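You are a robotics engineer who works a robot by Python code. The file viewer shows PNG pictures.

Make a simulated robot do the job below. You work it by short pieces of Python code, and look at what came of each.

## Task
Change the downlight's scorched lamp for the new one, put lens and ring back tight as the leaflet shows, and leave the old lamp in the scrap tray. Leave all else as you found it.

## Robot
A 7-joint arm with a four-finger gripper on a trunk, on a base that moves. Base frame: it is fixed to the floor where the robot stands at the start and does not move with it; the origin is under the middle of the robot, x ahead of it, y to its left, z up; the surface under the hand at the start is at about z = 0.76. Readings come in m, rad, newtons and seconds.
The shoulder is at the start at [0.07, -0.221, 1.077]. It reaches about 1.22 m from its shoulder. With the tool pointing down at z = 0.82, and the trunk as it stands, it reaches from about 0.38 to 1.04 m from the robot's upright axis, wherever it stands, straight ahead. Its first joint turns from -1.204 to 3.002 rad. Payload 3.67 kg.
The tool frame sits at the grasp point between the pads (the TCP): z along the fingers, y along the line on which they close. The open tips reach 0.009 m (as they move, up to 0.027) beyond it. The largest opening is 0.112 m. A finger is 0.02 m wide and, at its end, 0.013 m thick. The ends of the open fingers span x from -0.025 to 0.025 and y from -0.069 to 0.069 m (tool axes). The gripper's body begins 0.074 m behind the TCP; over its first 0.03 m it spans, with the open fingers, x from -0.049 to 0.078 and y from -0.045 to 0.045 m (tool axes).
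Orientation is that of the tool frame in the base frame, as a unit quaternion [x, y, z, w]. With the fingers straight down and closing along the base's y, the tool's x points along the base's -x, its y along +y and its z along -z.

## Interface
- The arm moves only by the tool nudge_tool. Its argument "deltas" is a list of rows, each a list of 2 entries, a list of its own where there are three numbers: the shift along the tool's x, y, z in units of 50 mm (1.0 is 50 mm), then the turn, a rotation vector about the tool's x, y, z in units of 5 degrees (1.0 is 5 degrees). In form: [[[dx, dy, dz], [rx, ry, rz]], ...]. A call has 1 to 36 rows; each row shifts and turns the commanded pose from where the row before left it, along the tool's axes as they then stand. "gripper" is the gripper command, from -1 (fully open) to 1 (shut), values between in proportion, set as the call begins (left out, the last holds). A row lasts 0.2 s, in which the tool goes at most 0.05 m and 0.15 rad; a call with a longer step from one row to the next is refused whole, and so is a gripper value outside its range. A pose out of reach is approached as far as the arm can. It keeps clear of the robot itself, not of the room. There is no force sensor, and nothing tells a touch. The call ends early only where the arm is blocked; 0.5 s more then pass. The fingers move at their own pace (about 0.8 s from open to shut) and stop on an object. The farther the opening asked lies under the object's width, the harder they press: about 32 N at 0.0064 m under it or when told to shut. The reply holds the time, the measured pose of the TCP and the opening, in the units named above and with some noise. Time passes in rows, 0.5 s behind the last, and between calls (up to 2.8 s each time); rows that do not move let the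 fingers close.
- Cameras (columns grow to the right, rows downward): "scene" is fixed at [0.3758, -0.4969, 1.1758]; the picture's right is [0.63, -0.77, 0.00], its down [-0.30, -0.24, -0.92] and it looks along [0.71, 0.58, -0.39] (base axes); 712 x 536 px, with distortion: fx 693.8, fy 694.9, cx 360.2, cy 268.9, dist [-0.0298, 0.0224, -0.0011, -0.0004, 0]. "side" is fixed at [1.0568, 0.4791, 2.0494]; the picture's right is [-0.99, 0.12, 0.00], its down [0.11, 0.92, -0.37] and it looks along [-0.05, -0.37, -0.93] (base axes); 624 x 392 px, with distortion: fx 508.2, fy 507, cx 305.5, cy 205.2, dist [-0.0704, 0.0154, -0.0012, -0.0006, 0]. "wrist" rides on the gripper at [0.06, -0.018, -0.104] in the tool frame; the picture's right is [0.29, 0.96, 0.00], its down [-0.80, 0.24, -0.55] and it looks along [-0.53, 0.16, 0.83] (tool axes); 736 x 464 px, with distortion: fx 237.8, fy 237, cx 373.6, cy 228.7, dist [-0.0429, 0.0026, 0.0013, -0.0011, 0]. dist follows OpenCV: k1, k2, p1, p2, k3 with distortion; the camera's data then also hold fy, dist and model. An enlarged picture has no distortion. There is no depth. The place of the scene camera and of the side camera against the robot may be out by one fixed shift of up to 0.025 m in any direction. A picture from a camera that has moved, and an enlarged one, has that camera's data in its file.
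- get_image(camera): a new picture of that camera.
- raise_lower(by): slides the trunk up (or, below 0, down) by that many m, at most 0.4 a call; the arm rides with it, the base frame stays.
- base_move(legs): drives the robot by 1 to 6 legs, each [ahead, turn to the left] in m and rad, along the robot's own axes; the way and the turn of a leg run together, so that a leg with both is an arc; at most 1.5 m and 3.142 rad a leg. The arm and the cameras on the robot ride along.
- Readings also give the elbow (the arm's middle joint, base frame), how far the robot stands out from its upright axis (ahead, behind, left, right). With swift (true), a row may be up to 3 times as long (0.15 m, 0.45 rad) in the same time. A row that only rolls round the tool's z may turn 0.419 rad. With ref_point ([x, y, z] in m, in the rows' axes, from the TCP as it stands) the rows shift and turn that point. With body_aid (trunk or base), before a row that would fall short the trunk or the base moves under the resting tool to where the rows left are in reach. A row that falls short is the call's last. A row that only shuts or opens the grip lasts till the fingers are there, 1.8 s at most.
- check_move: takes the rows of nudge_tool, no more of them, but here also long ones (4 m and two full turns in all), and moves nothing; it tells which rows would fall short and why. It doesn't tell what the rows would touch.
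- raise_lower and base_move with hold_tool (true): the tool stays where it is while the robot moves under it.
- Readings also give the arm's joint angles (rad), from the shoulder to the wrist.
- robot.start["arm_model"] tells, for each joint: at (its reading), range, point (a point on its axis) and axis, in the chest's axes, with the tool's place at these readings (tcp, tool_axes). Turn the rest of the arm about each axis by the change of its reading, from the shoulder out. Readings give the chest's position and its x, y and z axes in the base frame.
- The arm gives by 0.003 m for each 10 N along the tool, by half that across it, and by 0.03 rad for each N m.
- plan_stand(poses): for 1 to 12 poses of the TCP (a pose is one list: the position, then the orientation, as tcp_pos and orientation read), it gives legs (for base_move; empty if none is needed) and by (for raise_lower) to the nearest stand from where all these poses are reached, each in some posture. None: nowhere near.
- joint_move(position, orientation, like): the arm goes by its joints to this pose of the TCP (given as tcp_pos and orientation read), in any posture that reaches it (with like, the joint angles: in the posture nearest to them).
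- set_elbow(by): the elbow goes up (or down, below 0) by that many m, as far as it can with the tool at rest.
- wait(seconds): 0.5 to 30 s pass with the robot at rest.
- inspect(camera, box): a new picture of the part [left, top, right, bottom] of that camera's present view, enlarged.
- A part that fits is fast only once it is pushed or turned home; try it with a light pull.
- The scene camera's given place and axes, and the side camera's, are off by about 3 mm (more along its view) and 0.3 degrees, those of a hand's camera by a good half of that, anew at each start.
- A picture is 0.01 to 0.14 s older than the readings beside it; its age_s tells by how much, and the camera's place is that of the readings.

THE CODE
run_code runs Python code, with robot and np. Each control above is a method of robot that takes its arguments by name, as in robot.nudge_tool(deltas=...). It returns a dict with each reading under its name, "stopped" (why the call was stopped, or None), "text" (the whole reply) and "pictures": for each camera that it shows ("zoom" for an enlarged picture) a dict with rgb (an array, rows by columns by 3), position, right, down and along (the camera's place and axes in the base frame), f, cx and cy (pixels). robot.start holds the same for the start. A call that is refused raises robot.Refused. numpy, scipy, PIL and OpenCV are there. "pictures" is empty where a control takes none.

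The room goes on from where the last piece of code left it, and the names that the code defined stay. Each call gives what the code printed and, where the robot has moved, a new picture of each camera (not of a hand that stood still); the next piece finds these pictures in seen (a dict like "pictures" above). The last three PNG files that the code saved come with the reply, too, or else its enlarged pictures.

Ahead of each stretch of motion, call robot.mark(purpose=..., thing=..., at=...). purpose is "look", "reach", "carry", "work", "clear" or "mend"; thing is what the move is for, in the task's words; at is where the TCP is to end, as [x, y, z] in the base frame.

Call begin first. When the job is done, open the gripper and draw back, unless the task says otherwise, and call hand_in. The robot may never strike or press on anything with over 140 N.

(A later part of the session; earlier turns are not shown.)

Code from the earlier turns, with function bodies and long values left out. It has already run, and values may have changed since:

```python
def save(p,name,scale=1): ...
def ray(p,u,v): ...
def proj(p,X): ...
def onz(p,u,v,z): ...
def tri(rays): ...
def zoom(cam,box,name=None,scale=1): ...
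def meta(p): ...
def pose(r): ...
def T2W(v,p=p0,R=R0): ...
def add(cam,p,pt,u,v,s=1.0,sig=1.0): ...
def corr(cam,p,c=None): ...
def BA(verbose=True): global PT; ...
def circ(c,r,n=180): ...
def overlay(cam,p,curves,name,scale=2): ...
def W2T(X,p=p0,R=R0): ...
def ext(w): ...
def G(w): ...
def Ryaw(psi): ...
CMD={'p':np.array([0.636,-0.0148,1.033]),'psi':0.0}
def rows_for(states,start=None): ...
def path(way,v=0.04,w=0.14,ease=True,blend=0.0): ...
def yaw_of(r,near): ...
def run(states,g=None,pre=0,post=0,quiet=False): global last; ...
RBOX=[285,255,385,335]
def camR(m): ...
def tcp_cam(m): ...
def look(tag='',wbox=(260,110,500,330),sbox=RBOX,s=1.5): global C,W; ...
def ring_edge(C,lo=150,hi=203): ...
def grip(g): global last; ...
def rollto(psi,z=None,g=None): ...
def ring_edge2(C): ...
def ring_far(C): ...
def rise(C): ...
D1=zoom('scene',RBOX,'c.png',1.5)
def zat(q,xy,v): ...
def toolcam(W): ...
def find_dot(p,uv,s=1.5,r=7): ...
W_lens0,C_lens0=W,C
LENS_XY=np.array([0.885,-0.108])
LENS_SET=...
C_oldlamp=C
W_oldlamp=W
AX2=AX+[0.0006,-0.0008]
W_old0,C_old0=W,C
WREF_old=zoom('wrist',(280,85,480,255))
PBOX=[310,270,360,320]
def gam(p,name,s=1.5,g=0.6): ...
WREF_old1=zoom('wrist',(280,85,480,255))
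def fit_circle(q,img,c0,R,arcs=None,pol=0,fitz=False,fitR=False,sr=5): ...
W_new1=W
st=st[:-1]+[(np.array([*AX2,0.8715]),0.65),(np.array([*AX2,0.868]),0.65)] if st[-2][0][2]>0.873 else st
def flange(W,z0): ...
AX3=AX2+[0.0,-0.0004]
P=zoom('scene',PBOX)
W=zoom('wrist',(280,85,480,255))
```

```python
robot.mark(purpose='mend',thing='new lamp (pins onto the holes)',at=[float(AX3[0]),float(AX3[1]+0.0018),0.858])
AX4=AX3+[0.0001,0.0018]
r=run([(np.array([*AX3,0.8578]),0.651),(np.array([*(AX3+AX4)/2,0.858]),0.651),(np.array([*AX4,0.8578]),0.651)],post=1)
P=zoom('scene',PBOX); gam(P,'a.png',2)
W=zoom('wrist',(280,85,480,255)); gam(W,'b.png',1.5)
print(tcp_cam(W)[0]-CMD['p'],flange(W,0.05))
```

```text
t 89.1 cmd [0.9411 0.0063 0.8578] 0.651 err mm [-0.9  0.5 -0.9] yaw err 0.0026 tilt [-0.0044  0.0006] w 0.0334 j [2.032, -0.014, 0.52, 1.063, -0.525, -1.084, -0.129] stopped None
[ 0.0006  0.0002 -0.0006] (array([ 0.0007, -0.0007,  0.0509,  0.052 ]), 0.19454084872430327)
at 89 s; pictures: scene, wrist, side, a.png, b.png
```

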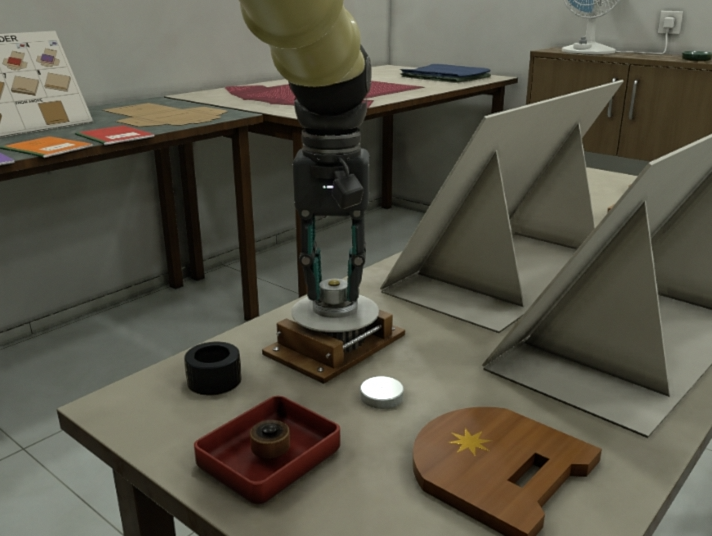

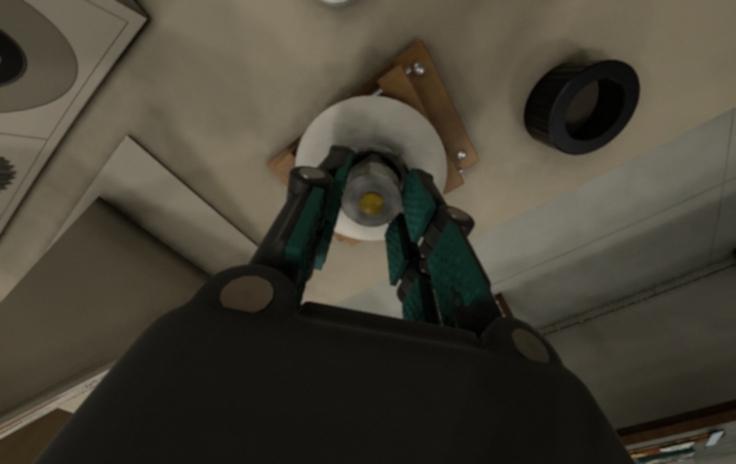

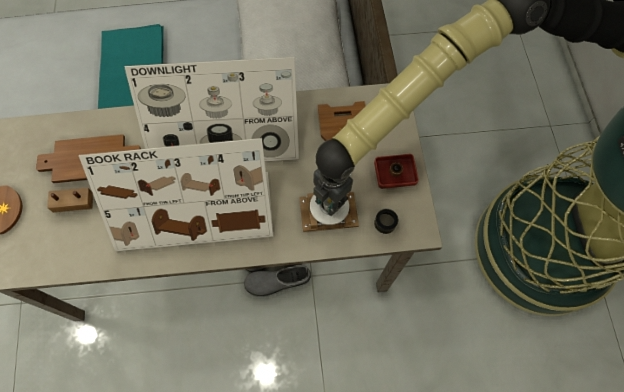

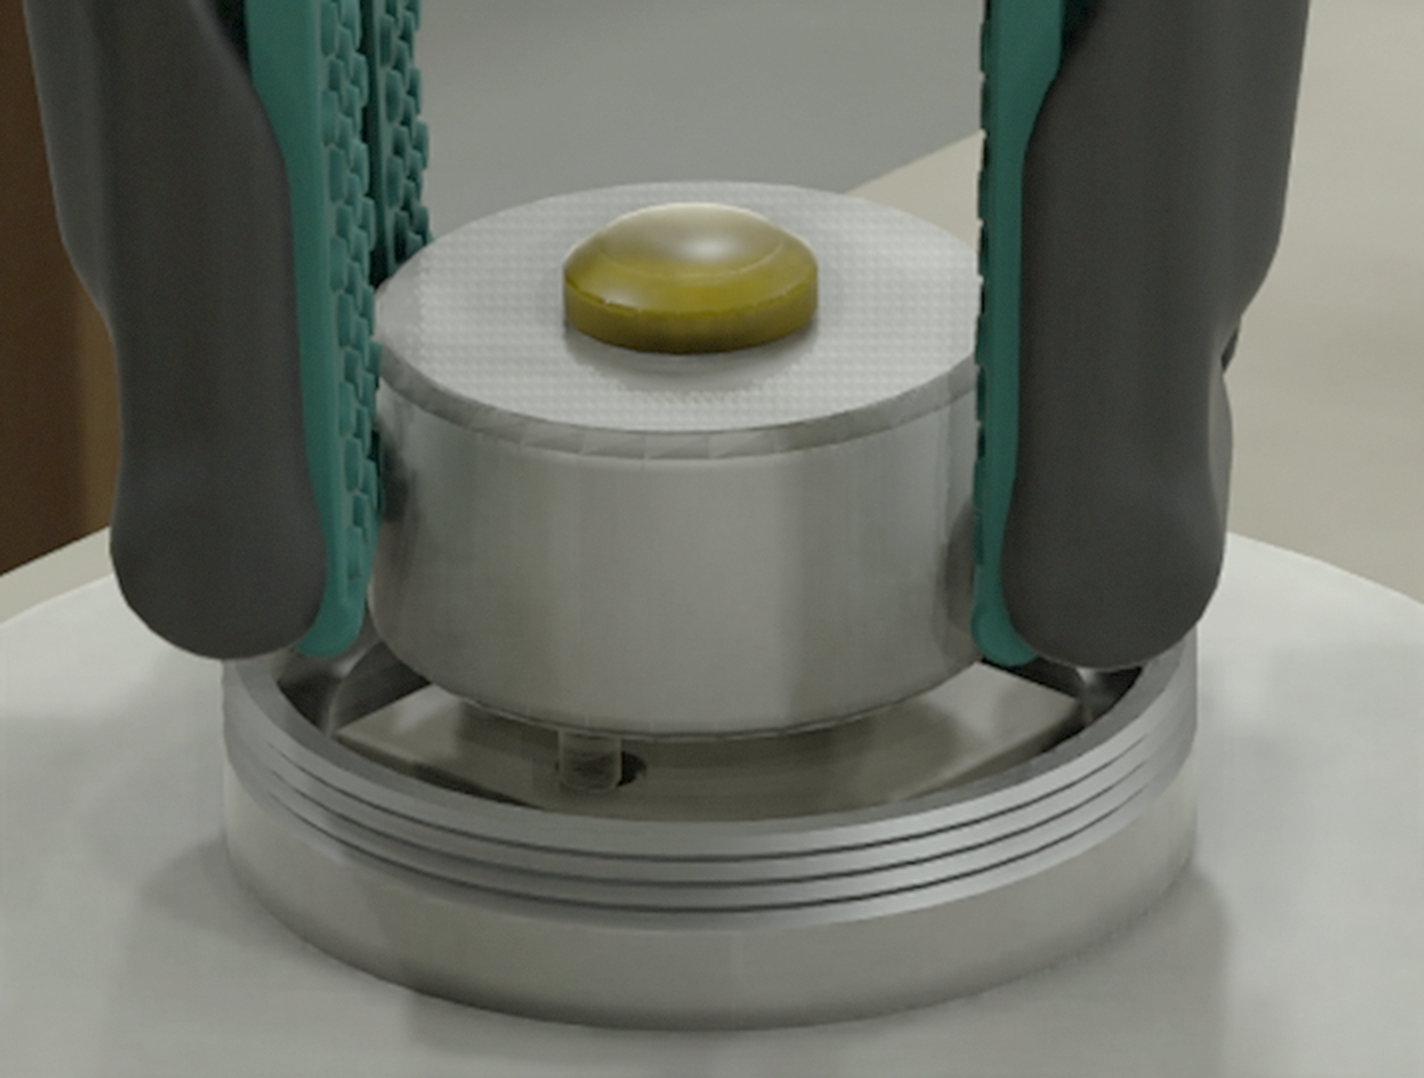

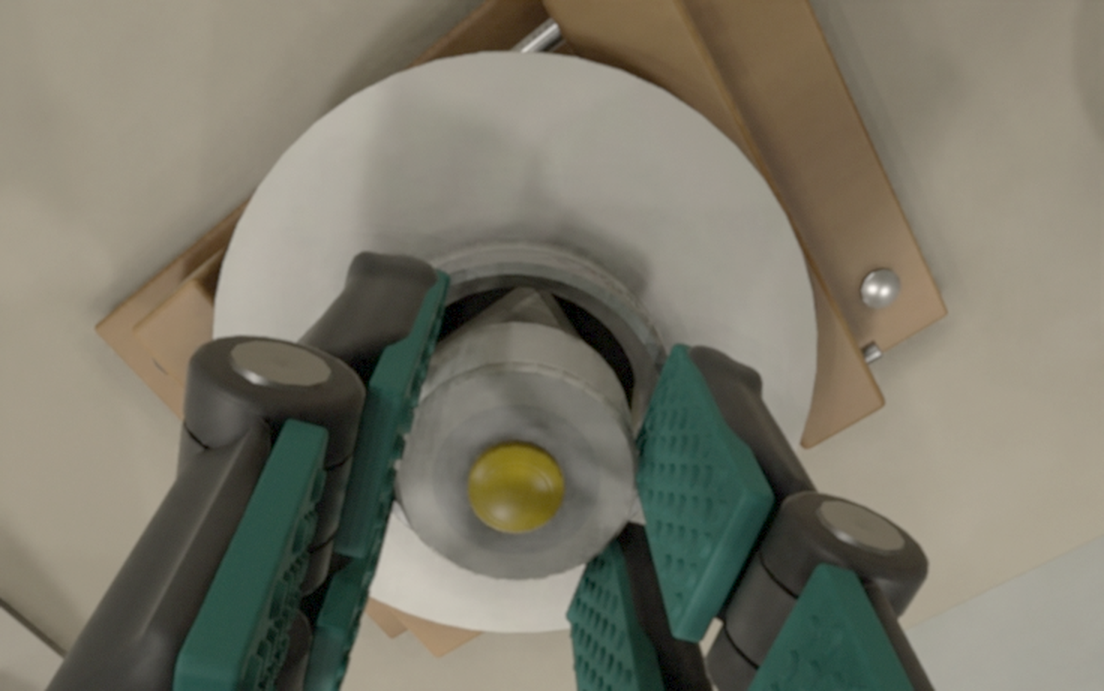

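```python
AX5=AX4+[-0.0001,-0.0006]
robot.mark(purpose='work',thing='new lamp (push into the socket)',at=[*map(float,AX5),0.852])
r=run([(np.array([*AX5,z]),0.651) for z in (0.8565,0.855,0.853,0.851,0.849,0.8475)],post=1)
look(sbox=RBOX); Wz=zoom('wrist',(280,85,480,255)); print(flange(Wz,0.046))
P=zoom('scene',PBOX); gam(P,'c.png',2)
```

```text
t 90.6 cmd [0.941  0.0057 0.8475] 0.651 err mm [1.1 0.8 3.6] yaw err 0.0026 tilt [ 0.0006 -0.0019] w 0.0334 j [2.021, -0.014, 0.52, 1.056, -0.522, -1.08, -0.133] stopped None
 tcp(cam) [0.943  0.0068 0.8497] err mm [1.99 1.06 2.24] yaw err 0.0005 tilt [-0.0011 -0.    ]
(array([ 0.0007, -0.0001,  0.0446,  0.052 ]), 0.17442639697515652)
at 91 s; pictures: scene, wrist, side, a.png, b.png, c.png
```

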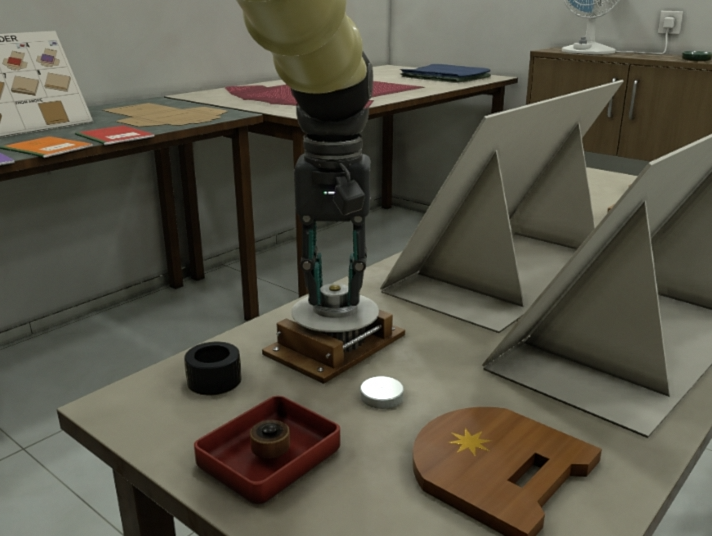

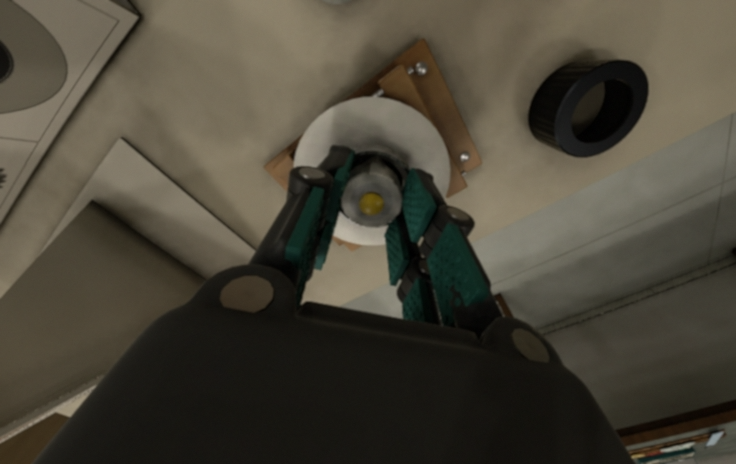

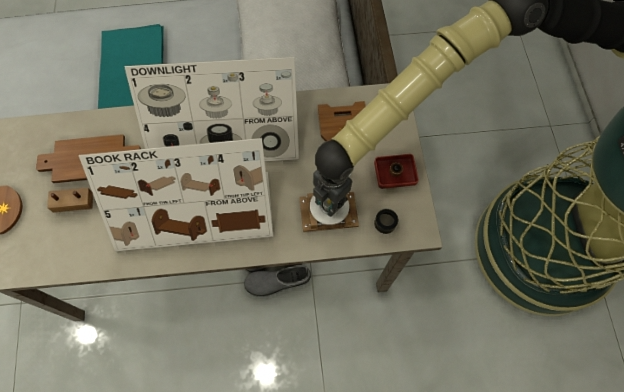

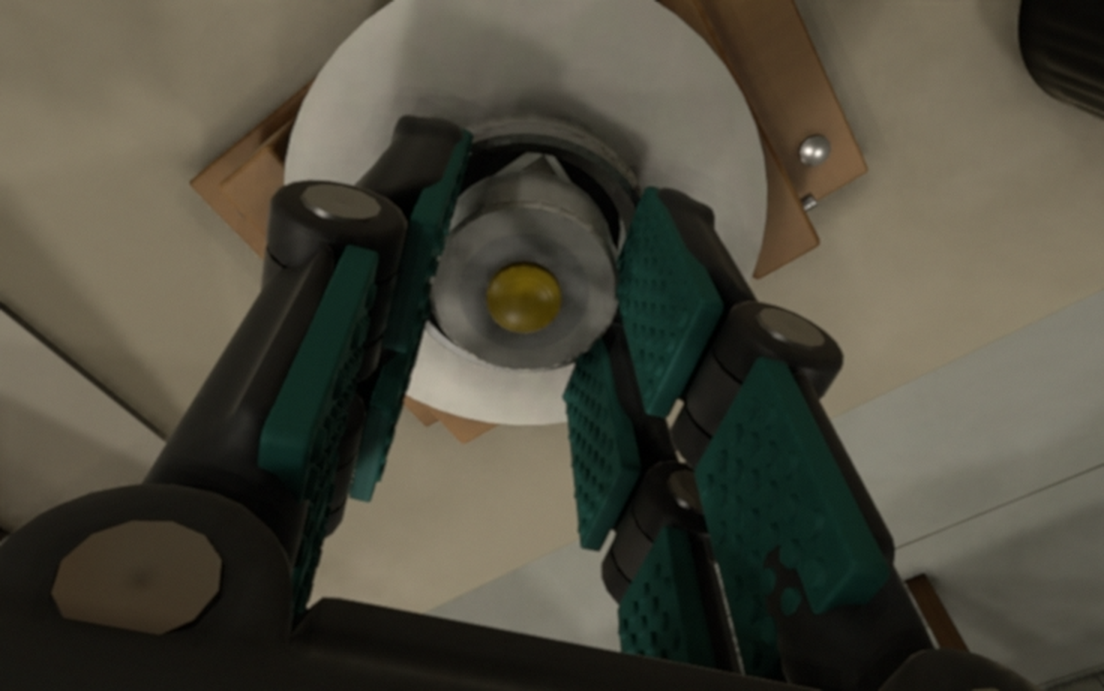

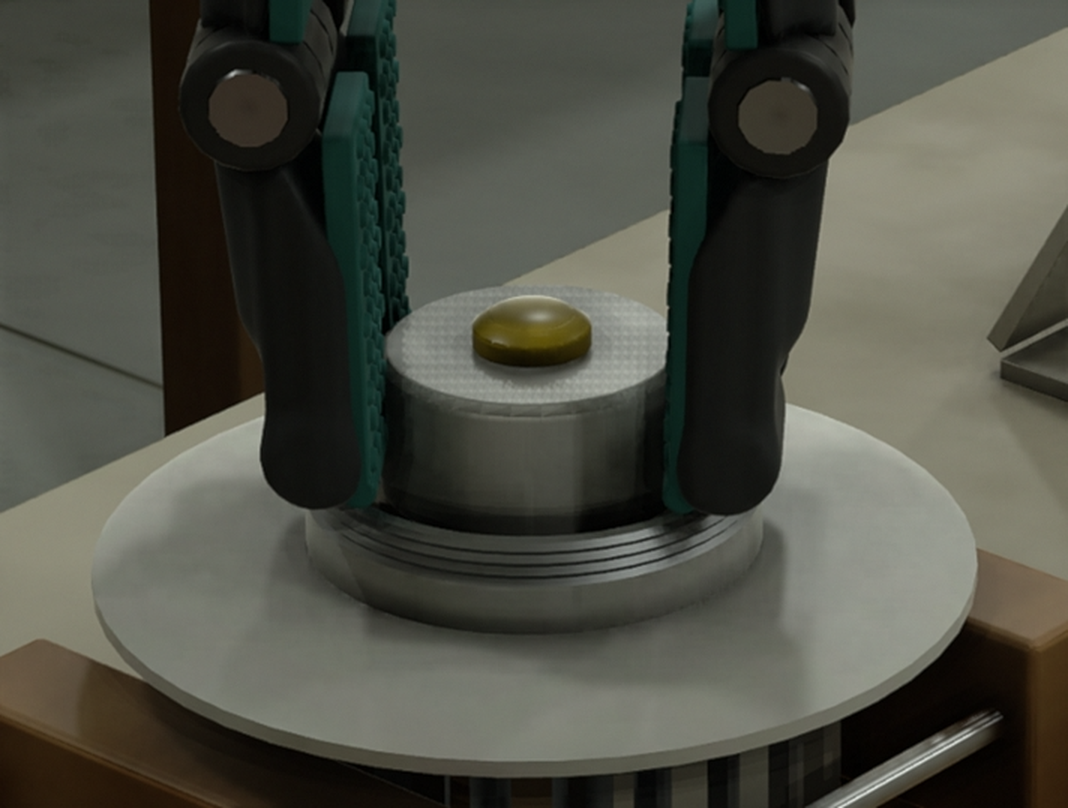

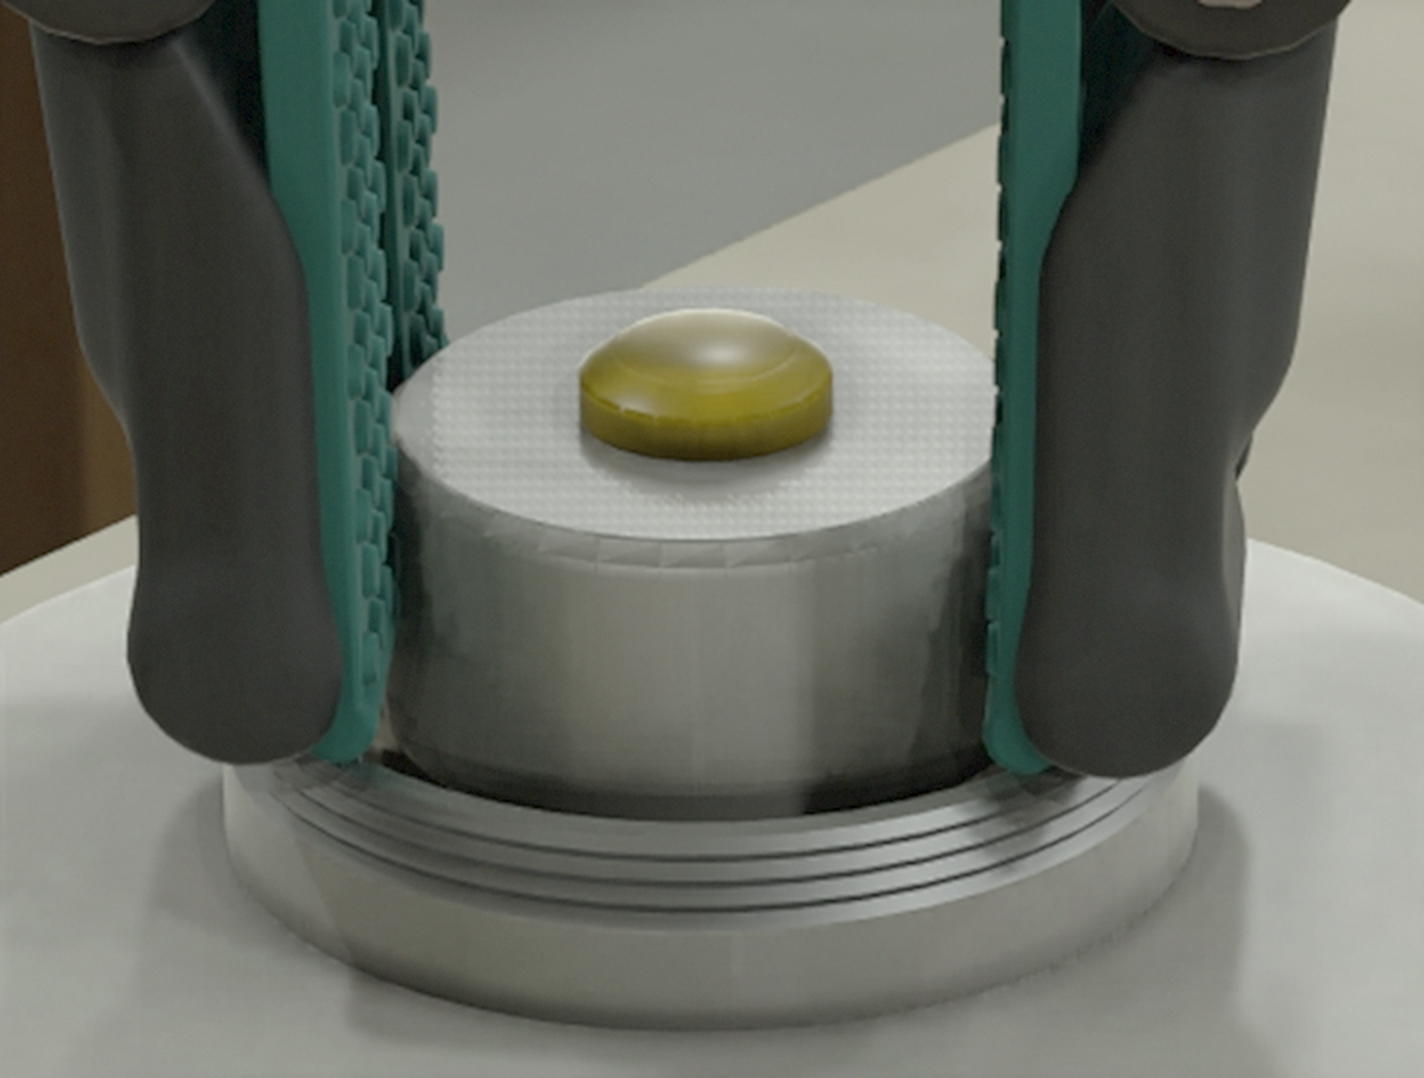

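```python
def vedge(C,u0,u1,v0,v1,pol):
    g=np.asarray(C['rgb'],float).mean(2)[:,u0:u1].mean(1); g=np.convolve(g,[.25,.5,.25],'same'); d=np.diff(g)*pol
    i=np.argmax(d[v0:v1])+v0; w=np.clip(d[i-2:i+3],0,None); return (np.arange(i-2,i+3)+0.5)@w/w.sum()
def lamp_v(C): return vedge(C,350,360,150,205,1), vedge(C,345,365,235+22,285,-1)
C_push=C
print('old seated',lamp_v(C_oldlamp),lamp_v(C_old0),'new pushed',lamp_v(C))
r=run([(np.array([*AX5,z]),0.651) for z in (0.8495,0.8512,0.8525)],post=1)
look(sbox=RBOX); print('pulled',lamp_v(C)); C_pull=C
```

```text
old seated (np.float64(195.92997542997543), np.float64(268.94297218840717)) (np.float64(195.94625902012913), np.float64(268.8979243479448)) new pushed (np.float64(195.96410083277067), np.float64(268.70873174709067))
t 91.5 cmd [0.941  0.0057 0.8525] 0.651 err mm [ 1.1  0.8 -1.4] yaw err 0.0026 tilt [ 0.0006 -0.0019] w 0.0334 j [2.025, -0.014, 0.518, 1.059, -0.522, -1.079, -0.133] stopped None
 tcp(cam) [0.943  0.0068 0.8497] err mm [ 1.95  1.11 -2.76] yaw err 0.0006 tilt [-0.0017  0.0005]
pulled (np.float64(195.95797559873472), np.float64(268.6337797732288))
at 92 s; pictures: scene, wrist, side, a.png, b.png
```

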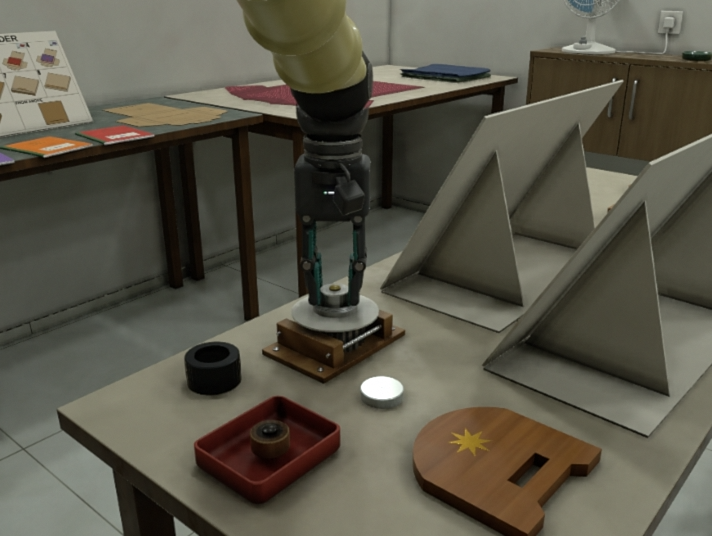

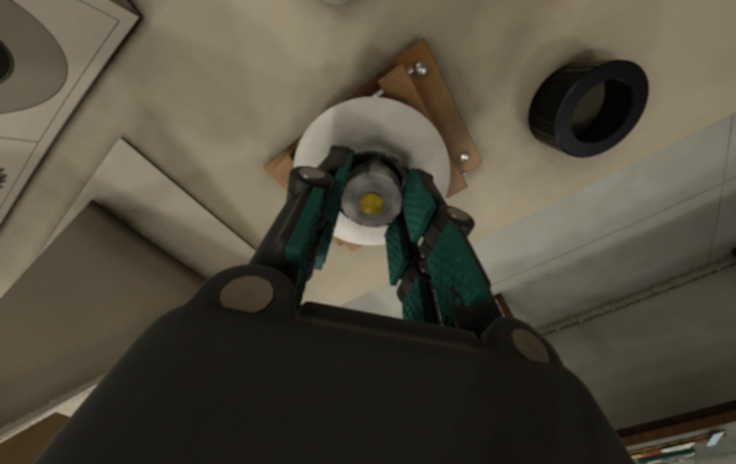

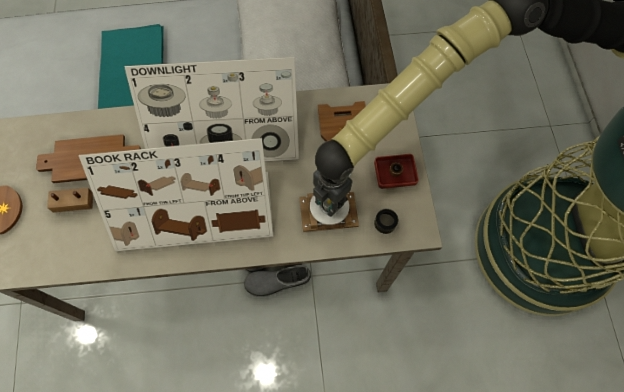

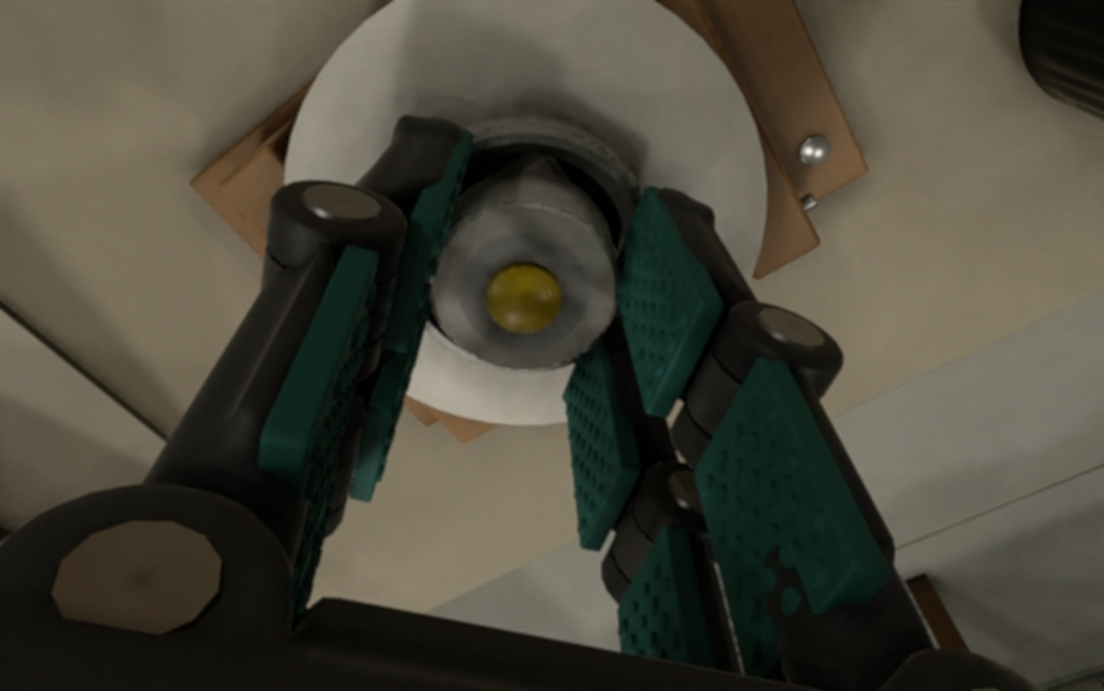

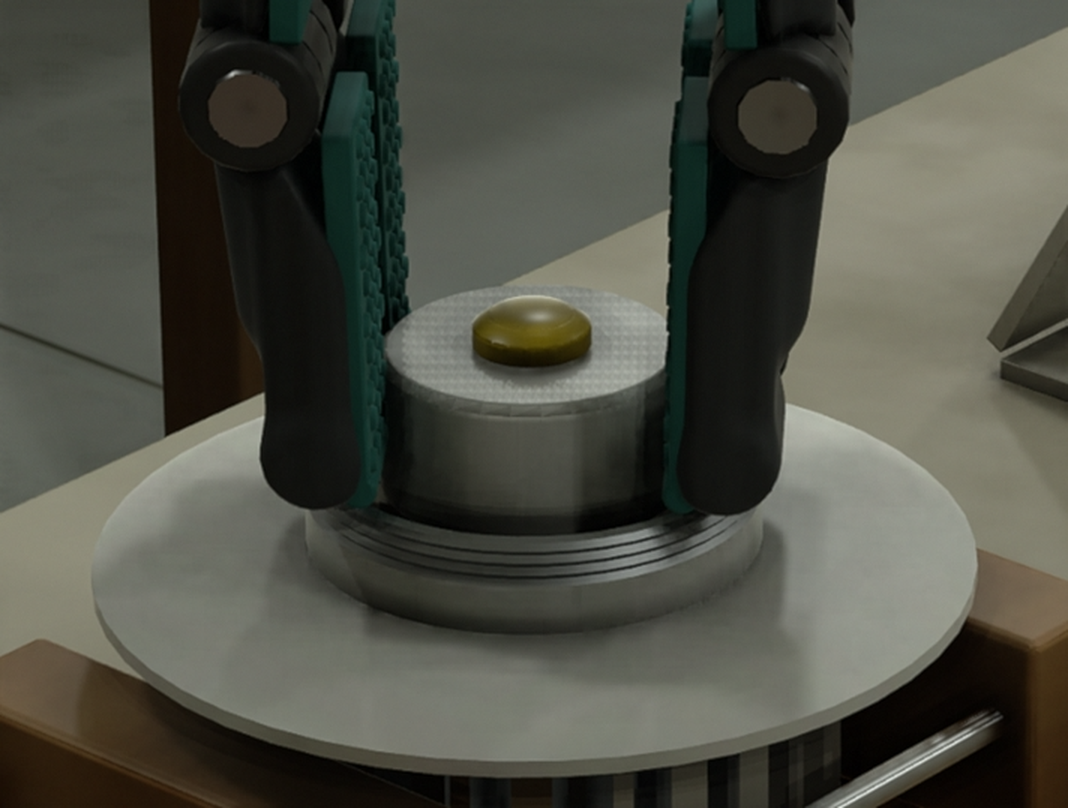

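```python
robot.mark(purpose='clear',thing='new lamp',at=[*map(float,AX5),0.88])
grip(G(0.06))
LXY=LENS_XY+[0.0003,0.0003]
robot.mark(purpose='reach',thing='lens',at=[*map(float,LXY),0.789])
st=path([([*AX5,0.876],0.66),([0.925,-0.03,0.884],0.78),([0.892,-0.095,0.872],1.03),([*LXY,0.84],1.1),([*LXY,0.799],1.1)],v=0.028,blend=0.008)
st+= [(np.array([*LXY,z]),1.1) for z in (0.7935,0.7905,0.7892)]
r=run(st)
look(sbox=(340,335,440,415))
d=find_dot(W,(524,295)); tw=toolcam(W); print(d*1.5,onz(tw,*d,0.018), find_dot(C,(455,528))*1.5,LENS_SET['dC']*1.5)
```

```text
grip -0.071 t 92.3 w 0.0605 err [-0.6  1.1 -0.5] None
t 95.2 cmd [ 0.8853 -0.1077  0.7892] 1.1 err mm [0.2 0.6 0.5] yaw err -0.0017 tilt [-0.0017 -0.001 ] w 0.0605 j [2.053, 0.195, 0.52, 1.356, -0.716, -0.913, -0.517] stopped None
 tcp(cam) [ 0.8865 -0.1093  0.7894] err mm [ 1.22 -1.55  0.25] yaw err -0.0012 tilt [-0.0039  0.0016]
[522.7885 296.9754] [-0.0004  0.0001  0.018 ] [450.9858 529.0952] [454.2    528.6277]
at 95 s; pictures: scene, wrist, side, a.png, b.png
```

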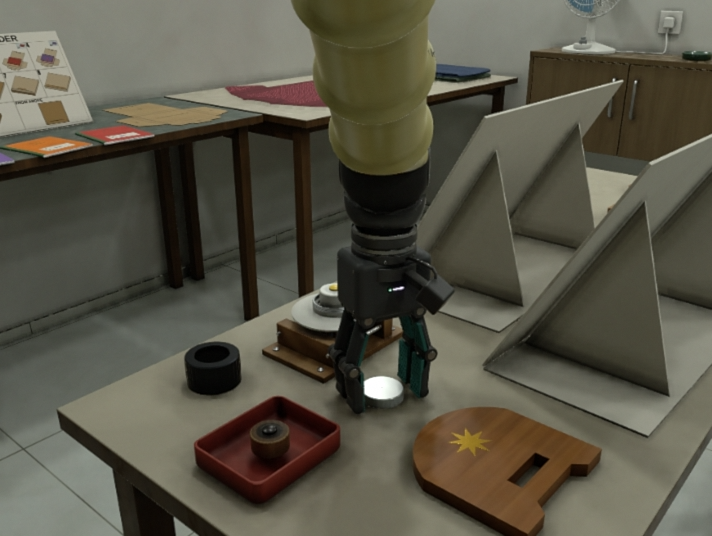

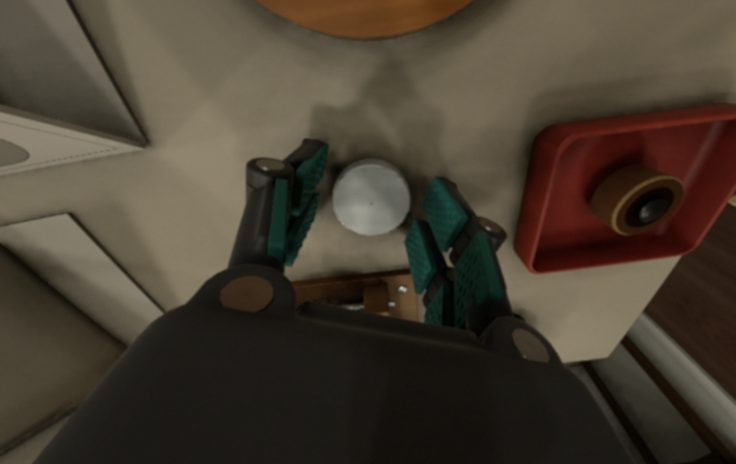

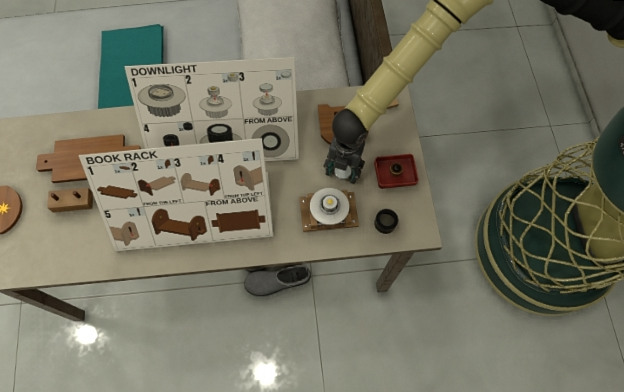

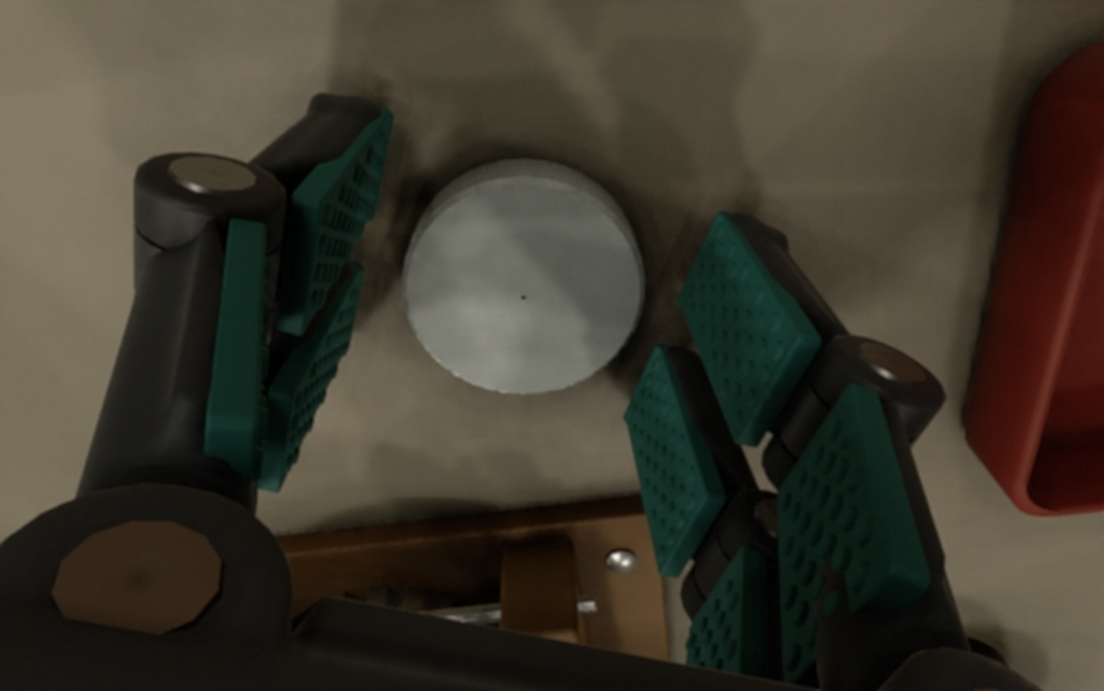

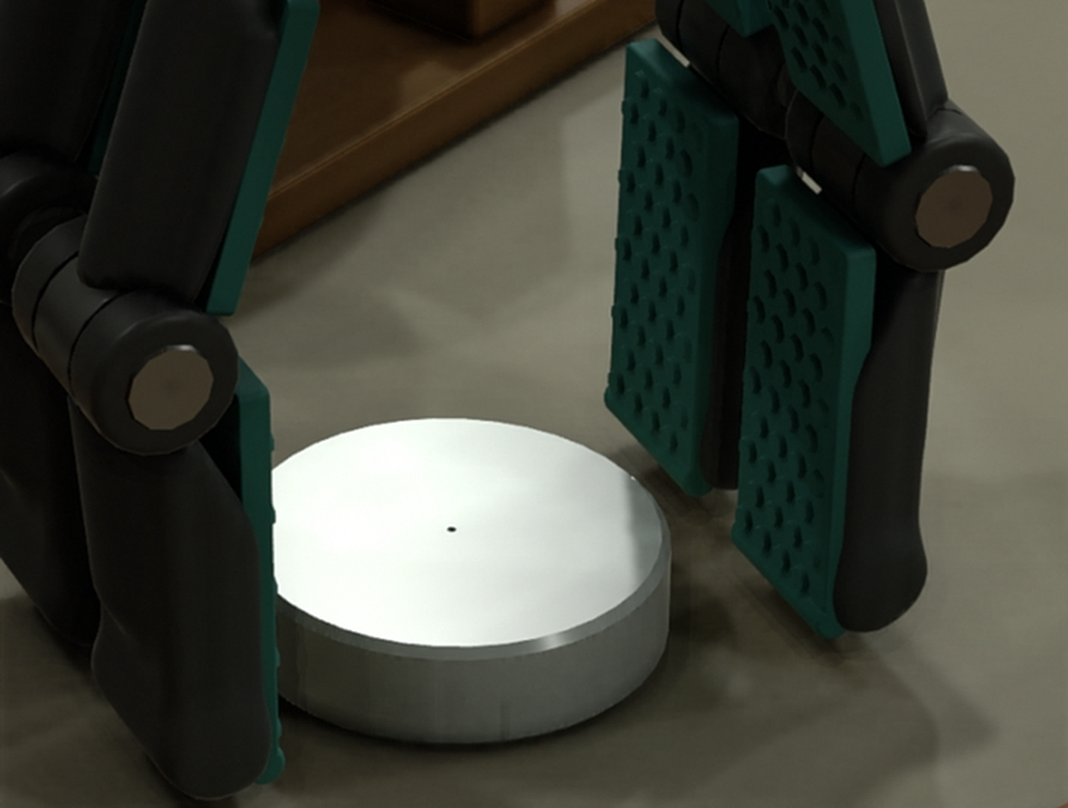

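```python
grip(G(0.040))
AX6=np.array([0.9408,0.0054])
robot.mark(purpose='carry',thing='lens onto the new lamp',at=[*map(float,AX6),0.864])
st=path([([*LXY,0.845],1.1),([0.893,-0.092,0.882],1.0),([0.934,-0.008,0.895],0.69),([*AX6,0.89],0.65)],v=0.026,blend=0.008)
st+=[(np.array([*AX6,z]),0.65) for z in (0.884,0.8785,0.8745,0.8725)]
r=run(st,post=1)
look(sbox=RBOX)
Wz=zoom('wrist',(280,85,480,255)); print('flange',flange(Wz,0.065)); d=find_dot(W,(524,295)); print('dot in hand',d*1.5,onz(toolcam(W),*d,0.0178))
```

```text
grip 0.286 t 96.1 w 0.0447 err [0.1 0.8 0.3] None
t 99.2 cmd [0.9408 0.0054 0.8725] 0.65 err mm [-1.4  0.3 -0.6] yaw err 0.0017 tilt [ 0.0025 -0.0013] w 0.0447 j [2.042, -0.007, 0.532, 1.063, -0.527, -1.103, -0.127] stopped None
 tcp(cam) [0.9422 0.0063 0.8717] err mm [ 1.45  0.89 -0.76] yaw err 0.0012 tilt [-0.0005 -0.0005]
flange (array([-0.0008, -0.0006,  0.064 ,  0.052 ]), 0.5869588664428812)
dot in hand [522.2107 296.5258] [-0.0003 -0.0001  0.0178]
at 99 s; pictures: scene, wrist, side, a.png, b.png
```

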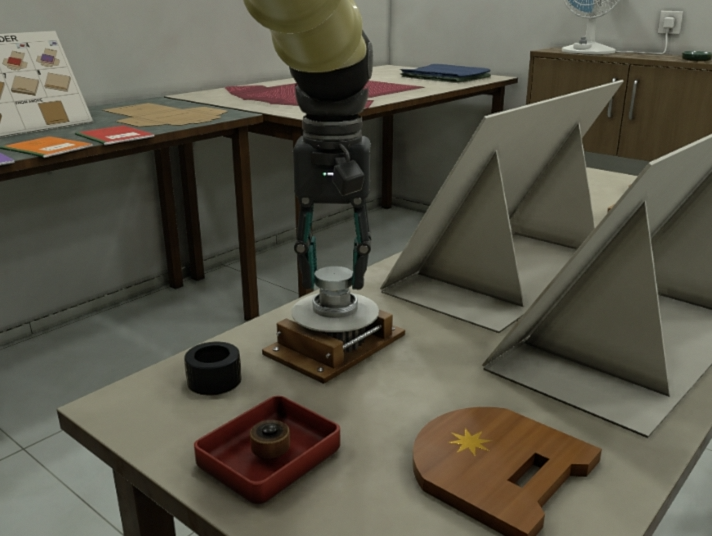

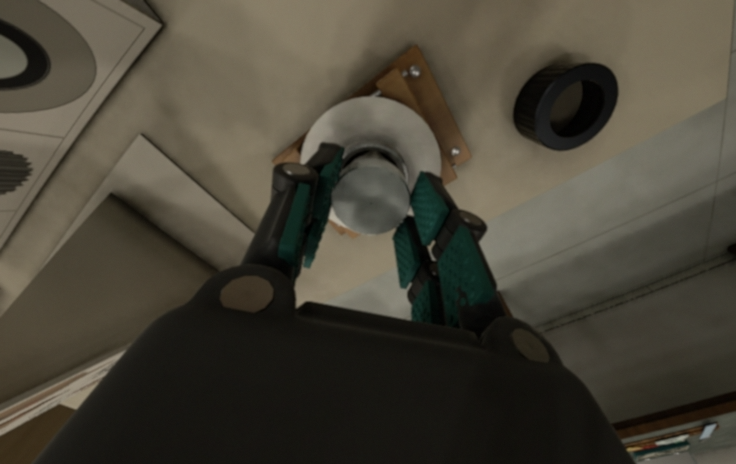

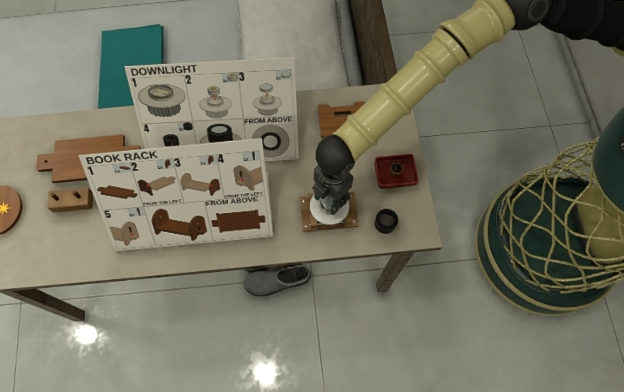

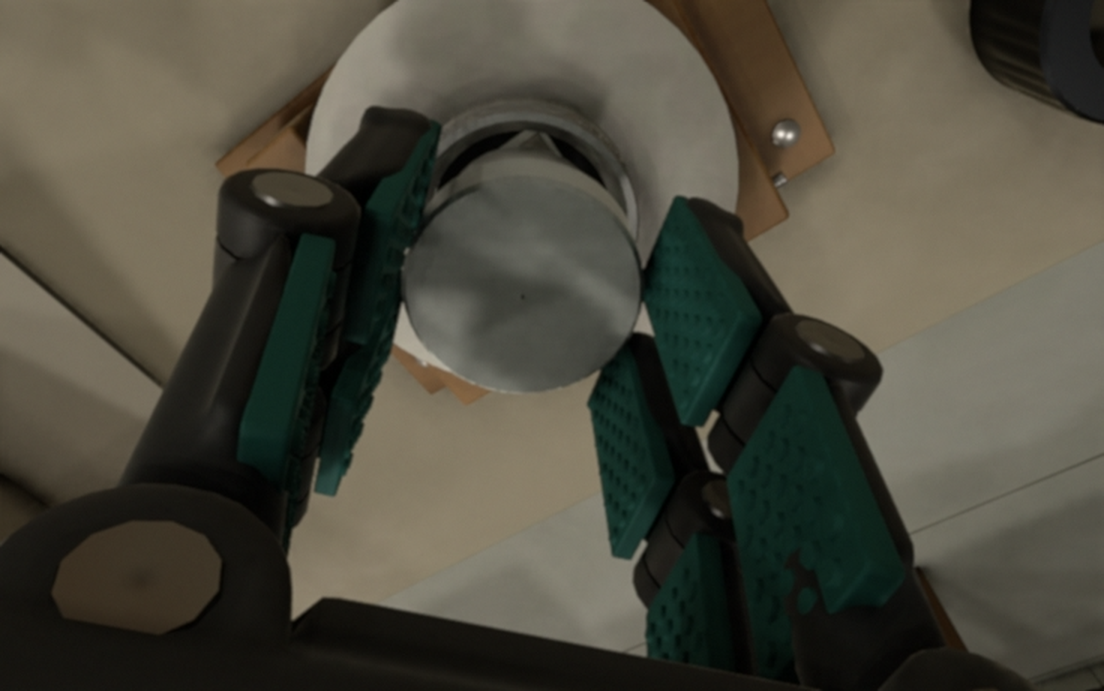

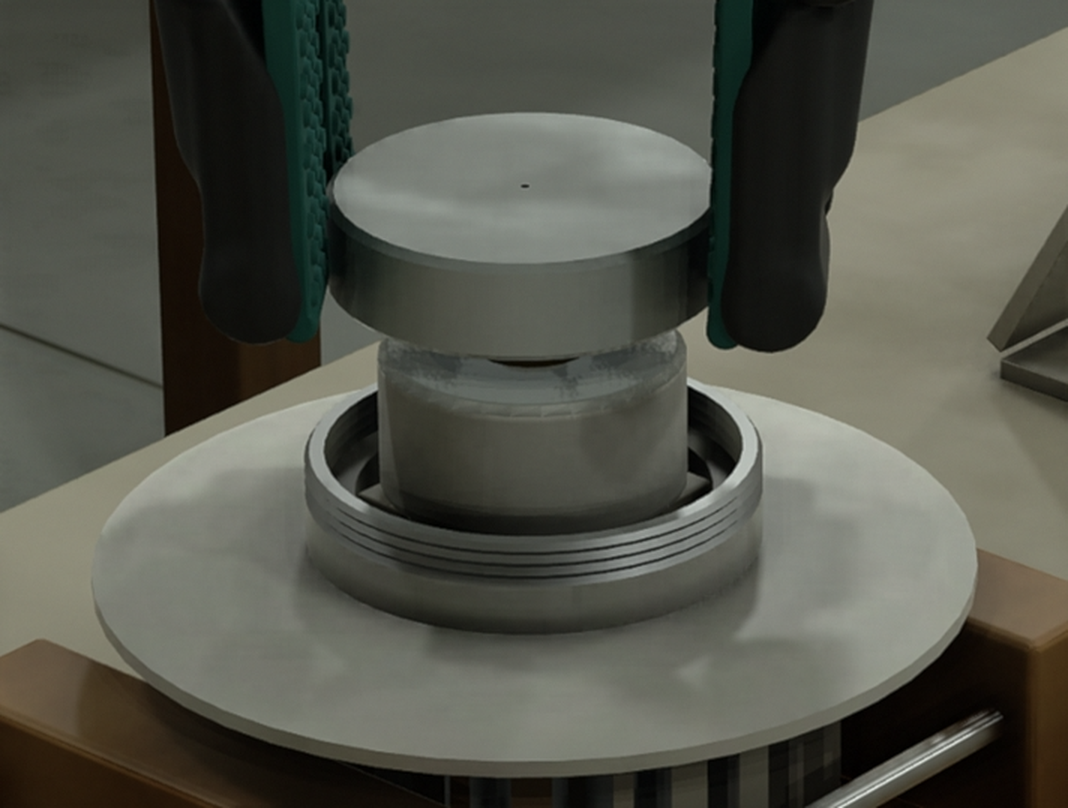

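```python
def flange2(W,z0,fitz=True):
    return fit_circle(toolcam(W),W,[0,0,z0],0.052,arcs=[(185,360)],pol=-1,fitz=fitz,sr=8)
print('now',flange2(Wz,0.064),'ref',flange2(WREF_old,0.046))
for n,w,z in [('now',W,0.064),('lens gripped seated',W_lens0,0.056),('oldlamp hover',W_oldlamp,0.064)]:
    tw=toolcam(w); print(n,fit_circle(tw,w,[0,0,z-0.0145],0.0267,arcs=[(225,330)],pol=0,sr=4))
dC=find_dot(C,(524.5,186)); d=find_dot(W,(524,295)); print(dC*1.5)
```

```text
now (array([-0.0008, -0.0007,  0.0655,  0.052 ]), 0.1758506749264383) ref (array([ 0.0001, -0.0002,  0.0465,  0.052 ]), 0.2110251646261846)
now (array([-0.0011, -0.0006,  0.0495,  0.0267]), 0.22048057047533148)
lens gripped seated (array([-0.    ,  0.    ,  0.0415,  0.0267]), 0.3776499014946685)
oldlamp hover (array([-0.001 , -0.0007,  0.0495,  0.0267]), 0.36054166252430164)
[524.3941 185.4733]
at 99 s; pictures: none, as the robot has not moved
```

```python
AX7=AX6+[0.0007,0.0001]
r=run([(np.array([*AX7,z]),0.65) for z in (0.871,0.869,0.867,0.8655,0.864,0.8628)],post=1)
look(sbox=RBOX)
dC=find_dot(C,(530,249)); print(dC*1.5,'seated ref',find_dot(D1,(530,249))*1.5)
```

```text
t 100.7 cmd [0.9415 0.0055 0.8628] 0.65 err mm [ 0.3  1.  -0.3] yaw err 0.0017 tilt [0. 0.] w 0.0447 j [2.032, -0.01, 0.529, 1.058, -0.527, -1.096, -0.129] stopped None
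 tcp(cam) [0.9408 0.0057 0.8632] err mm [-0.65  0.2   0.41] yaw err 0.0005 tilt [0.0008 0.0011]
[525.8398 246.6605] seated ref [529.985  249.1896]
at 101 s; pictures: scene, wrist, side, a.png, b.png
```

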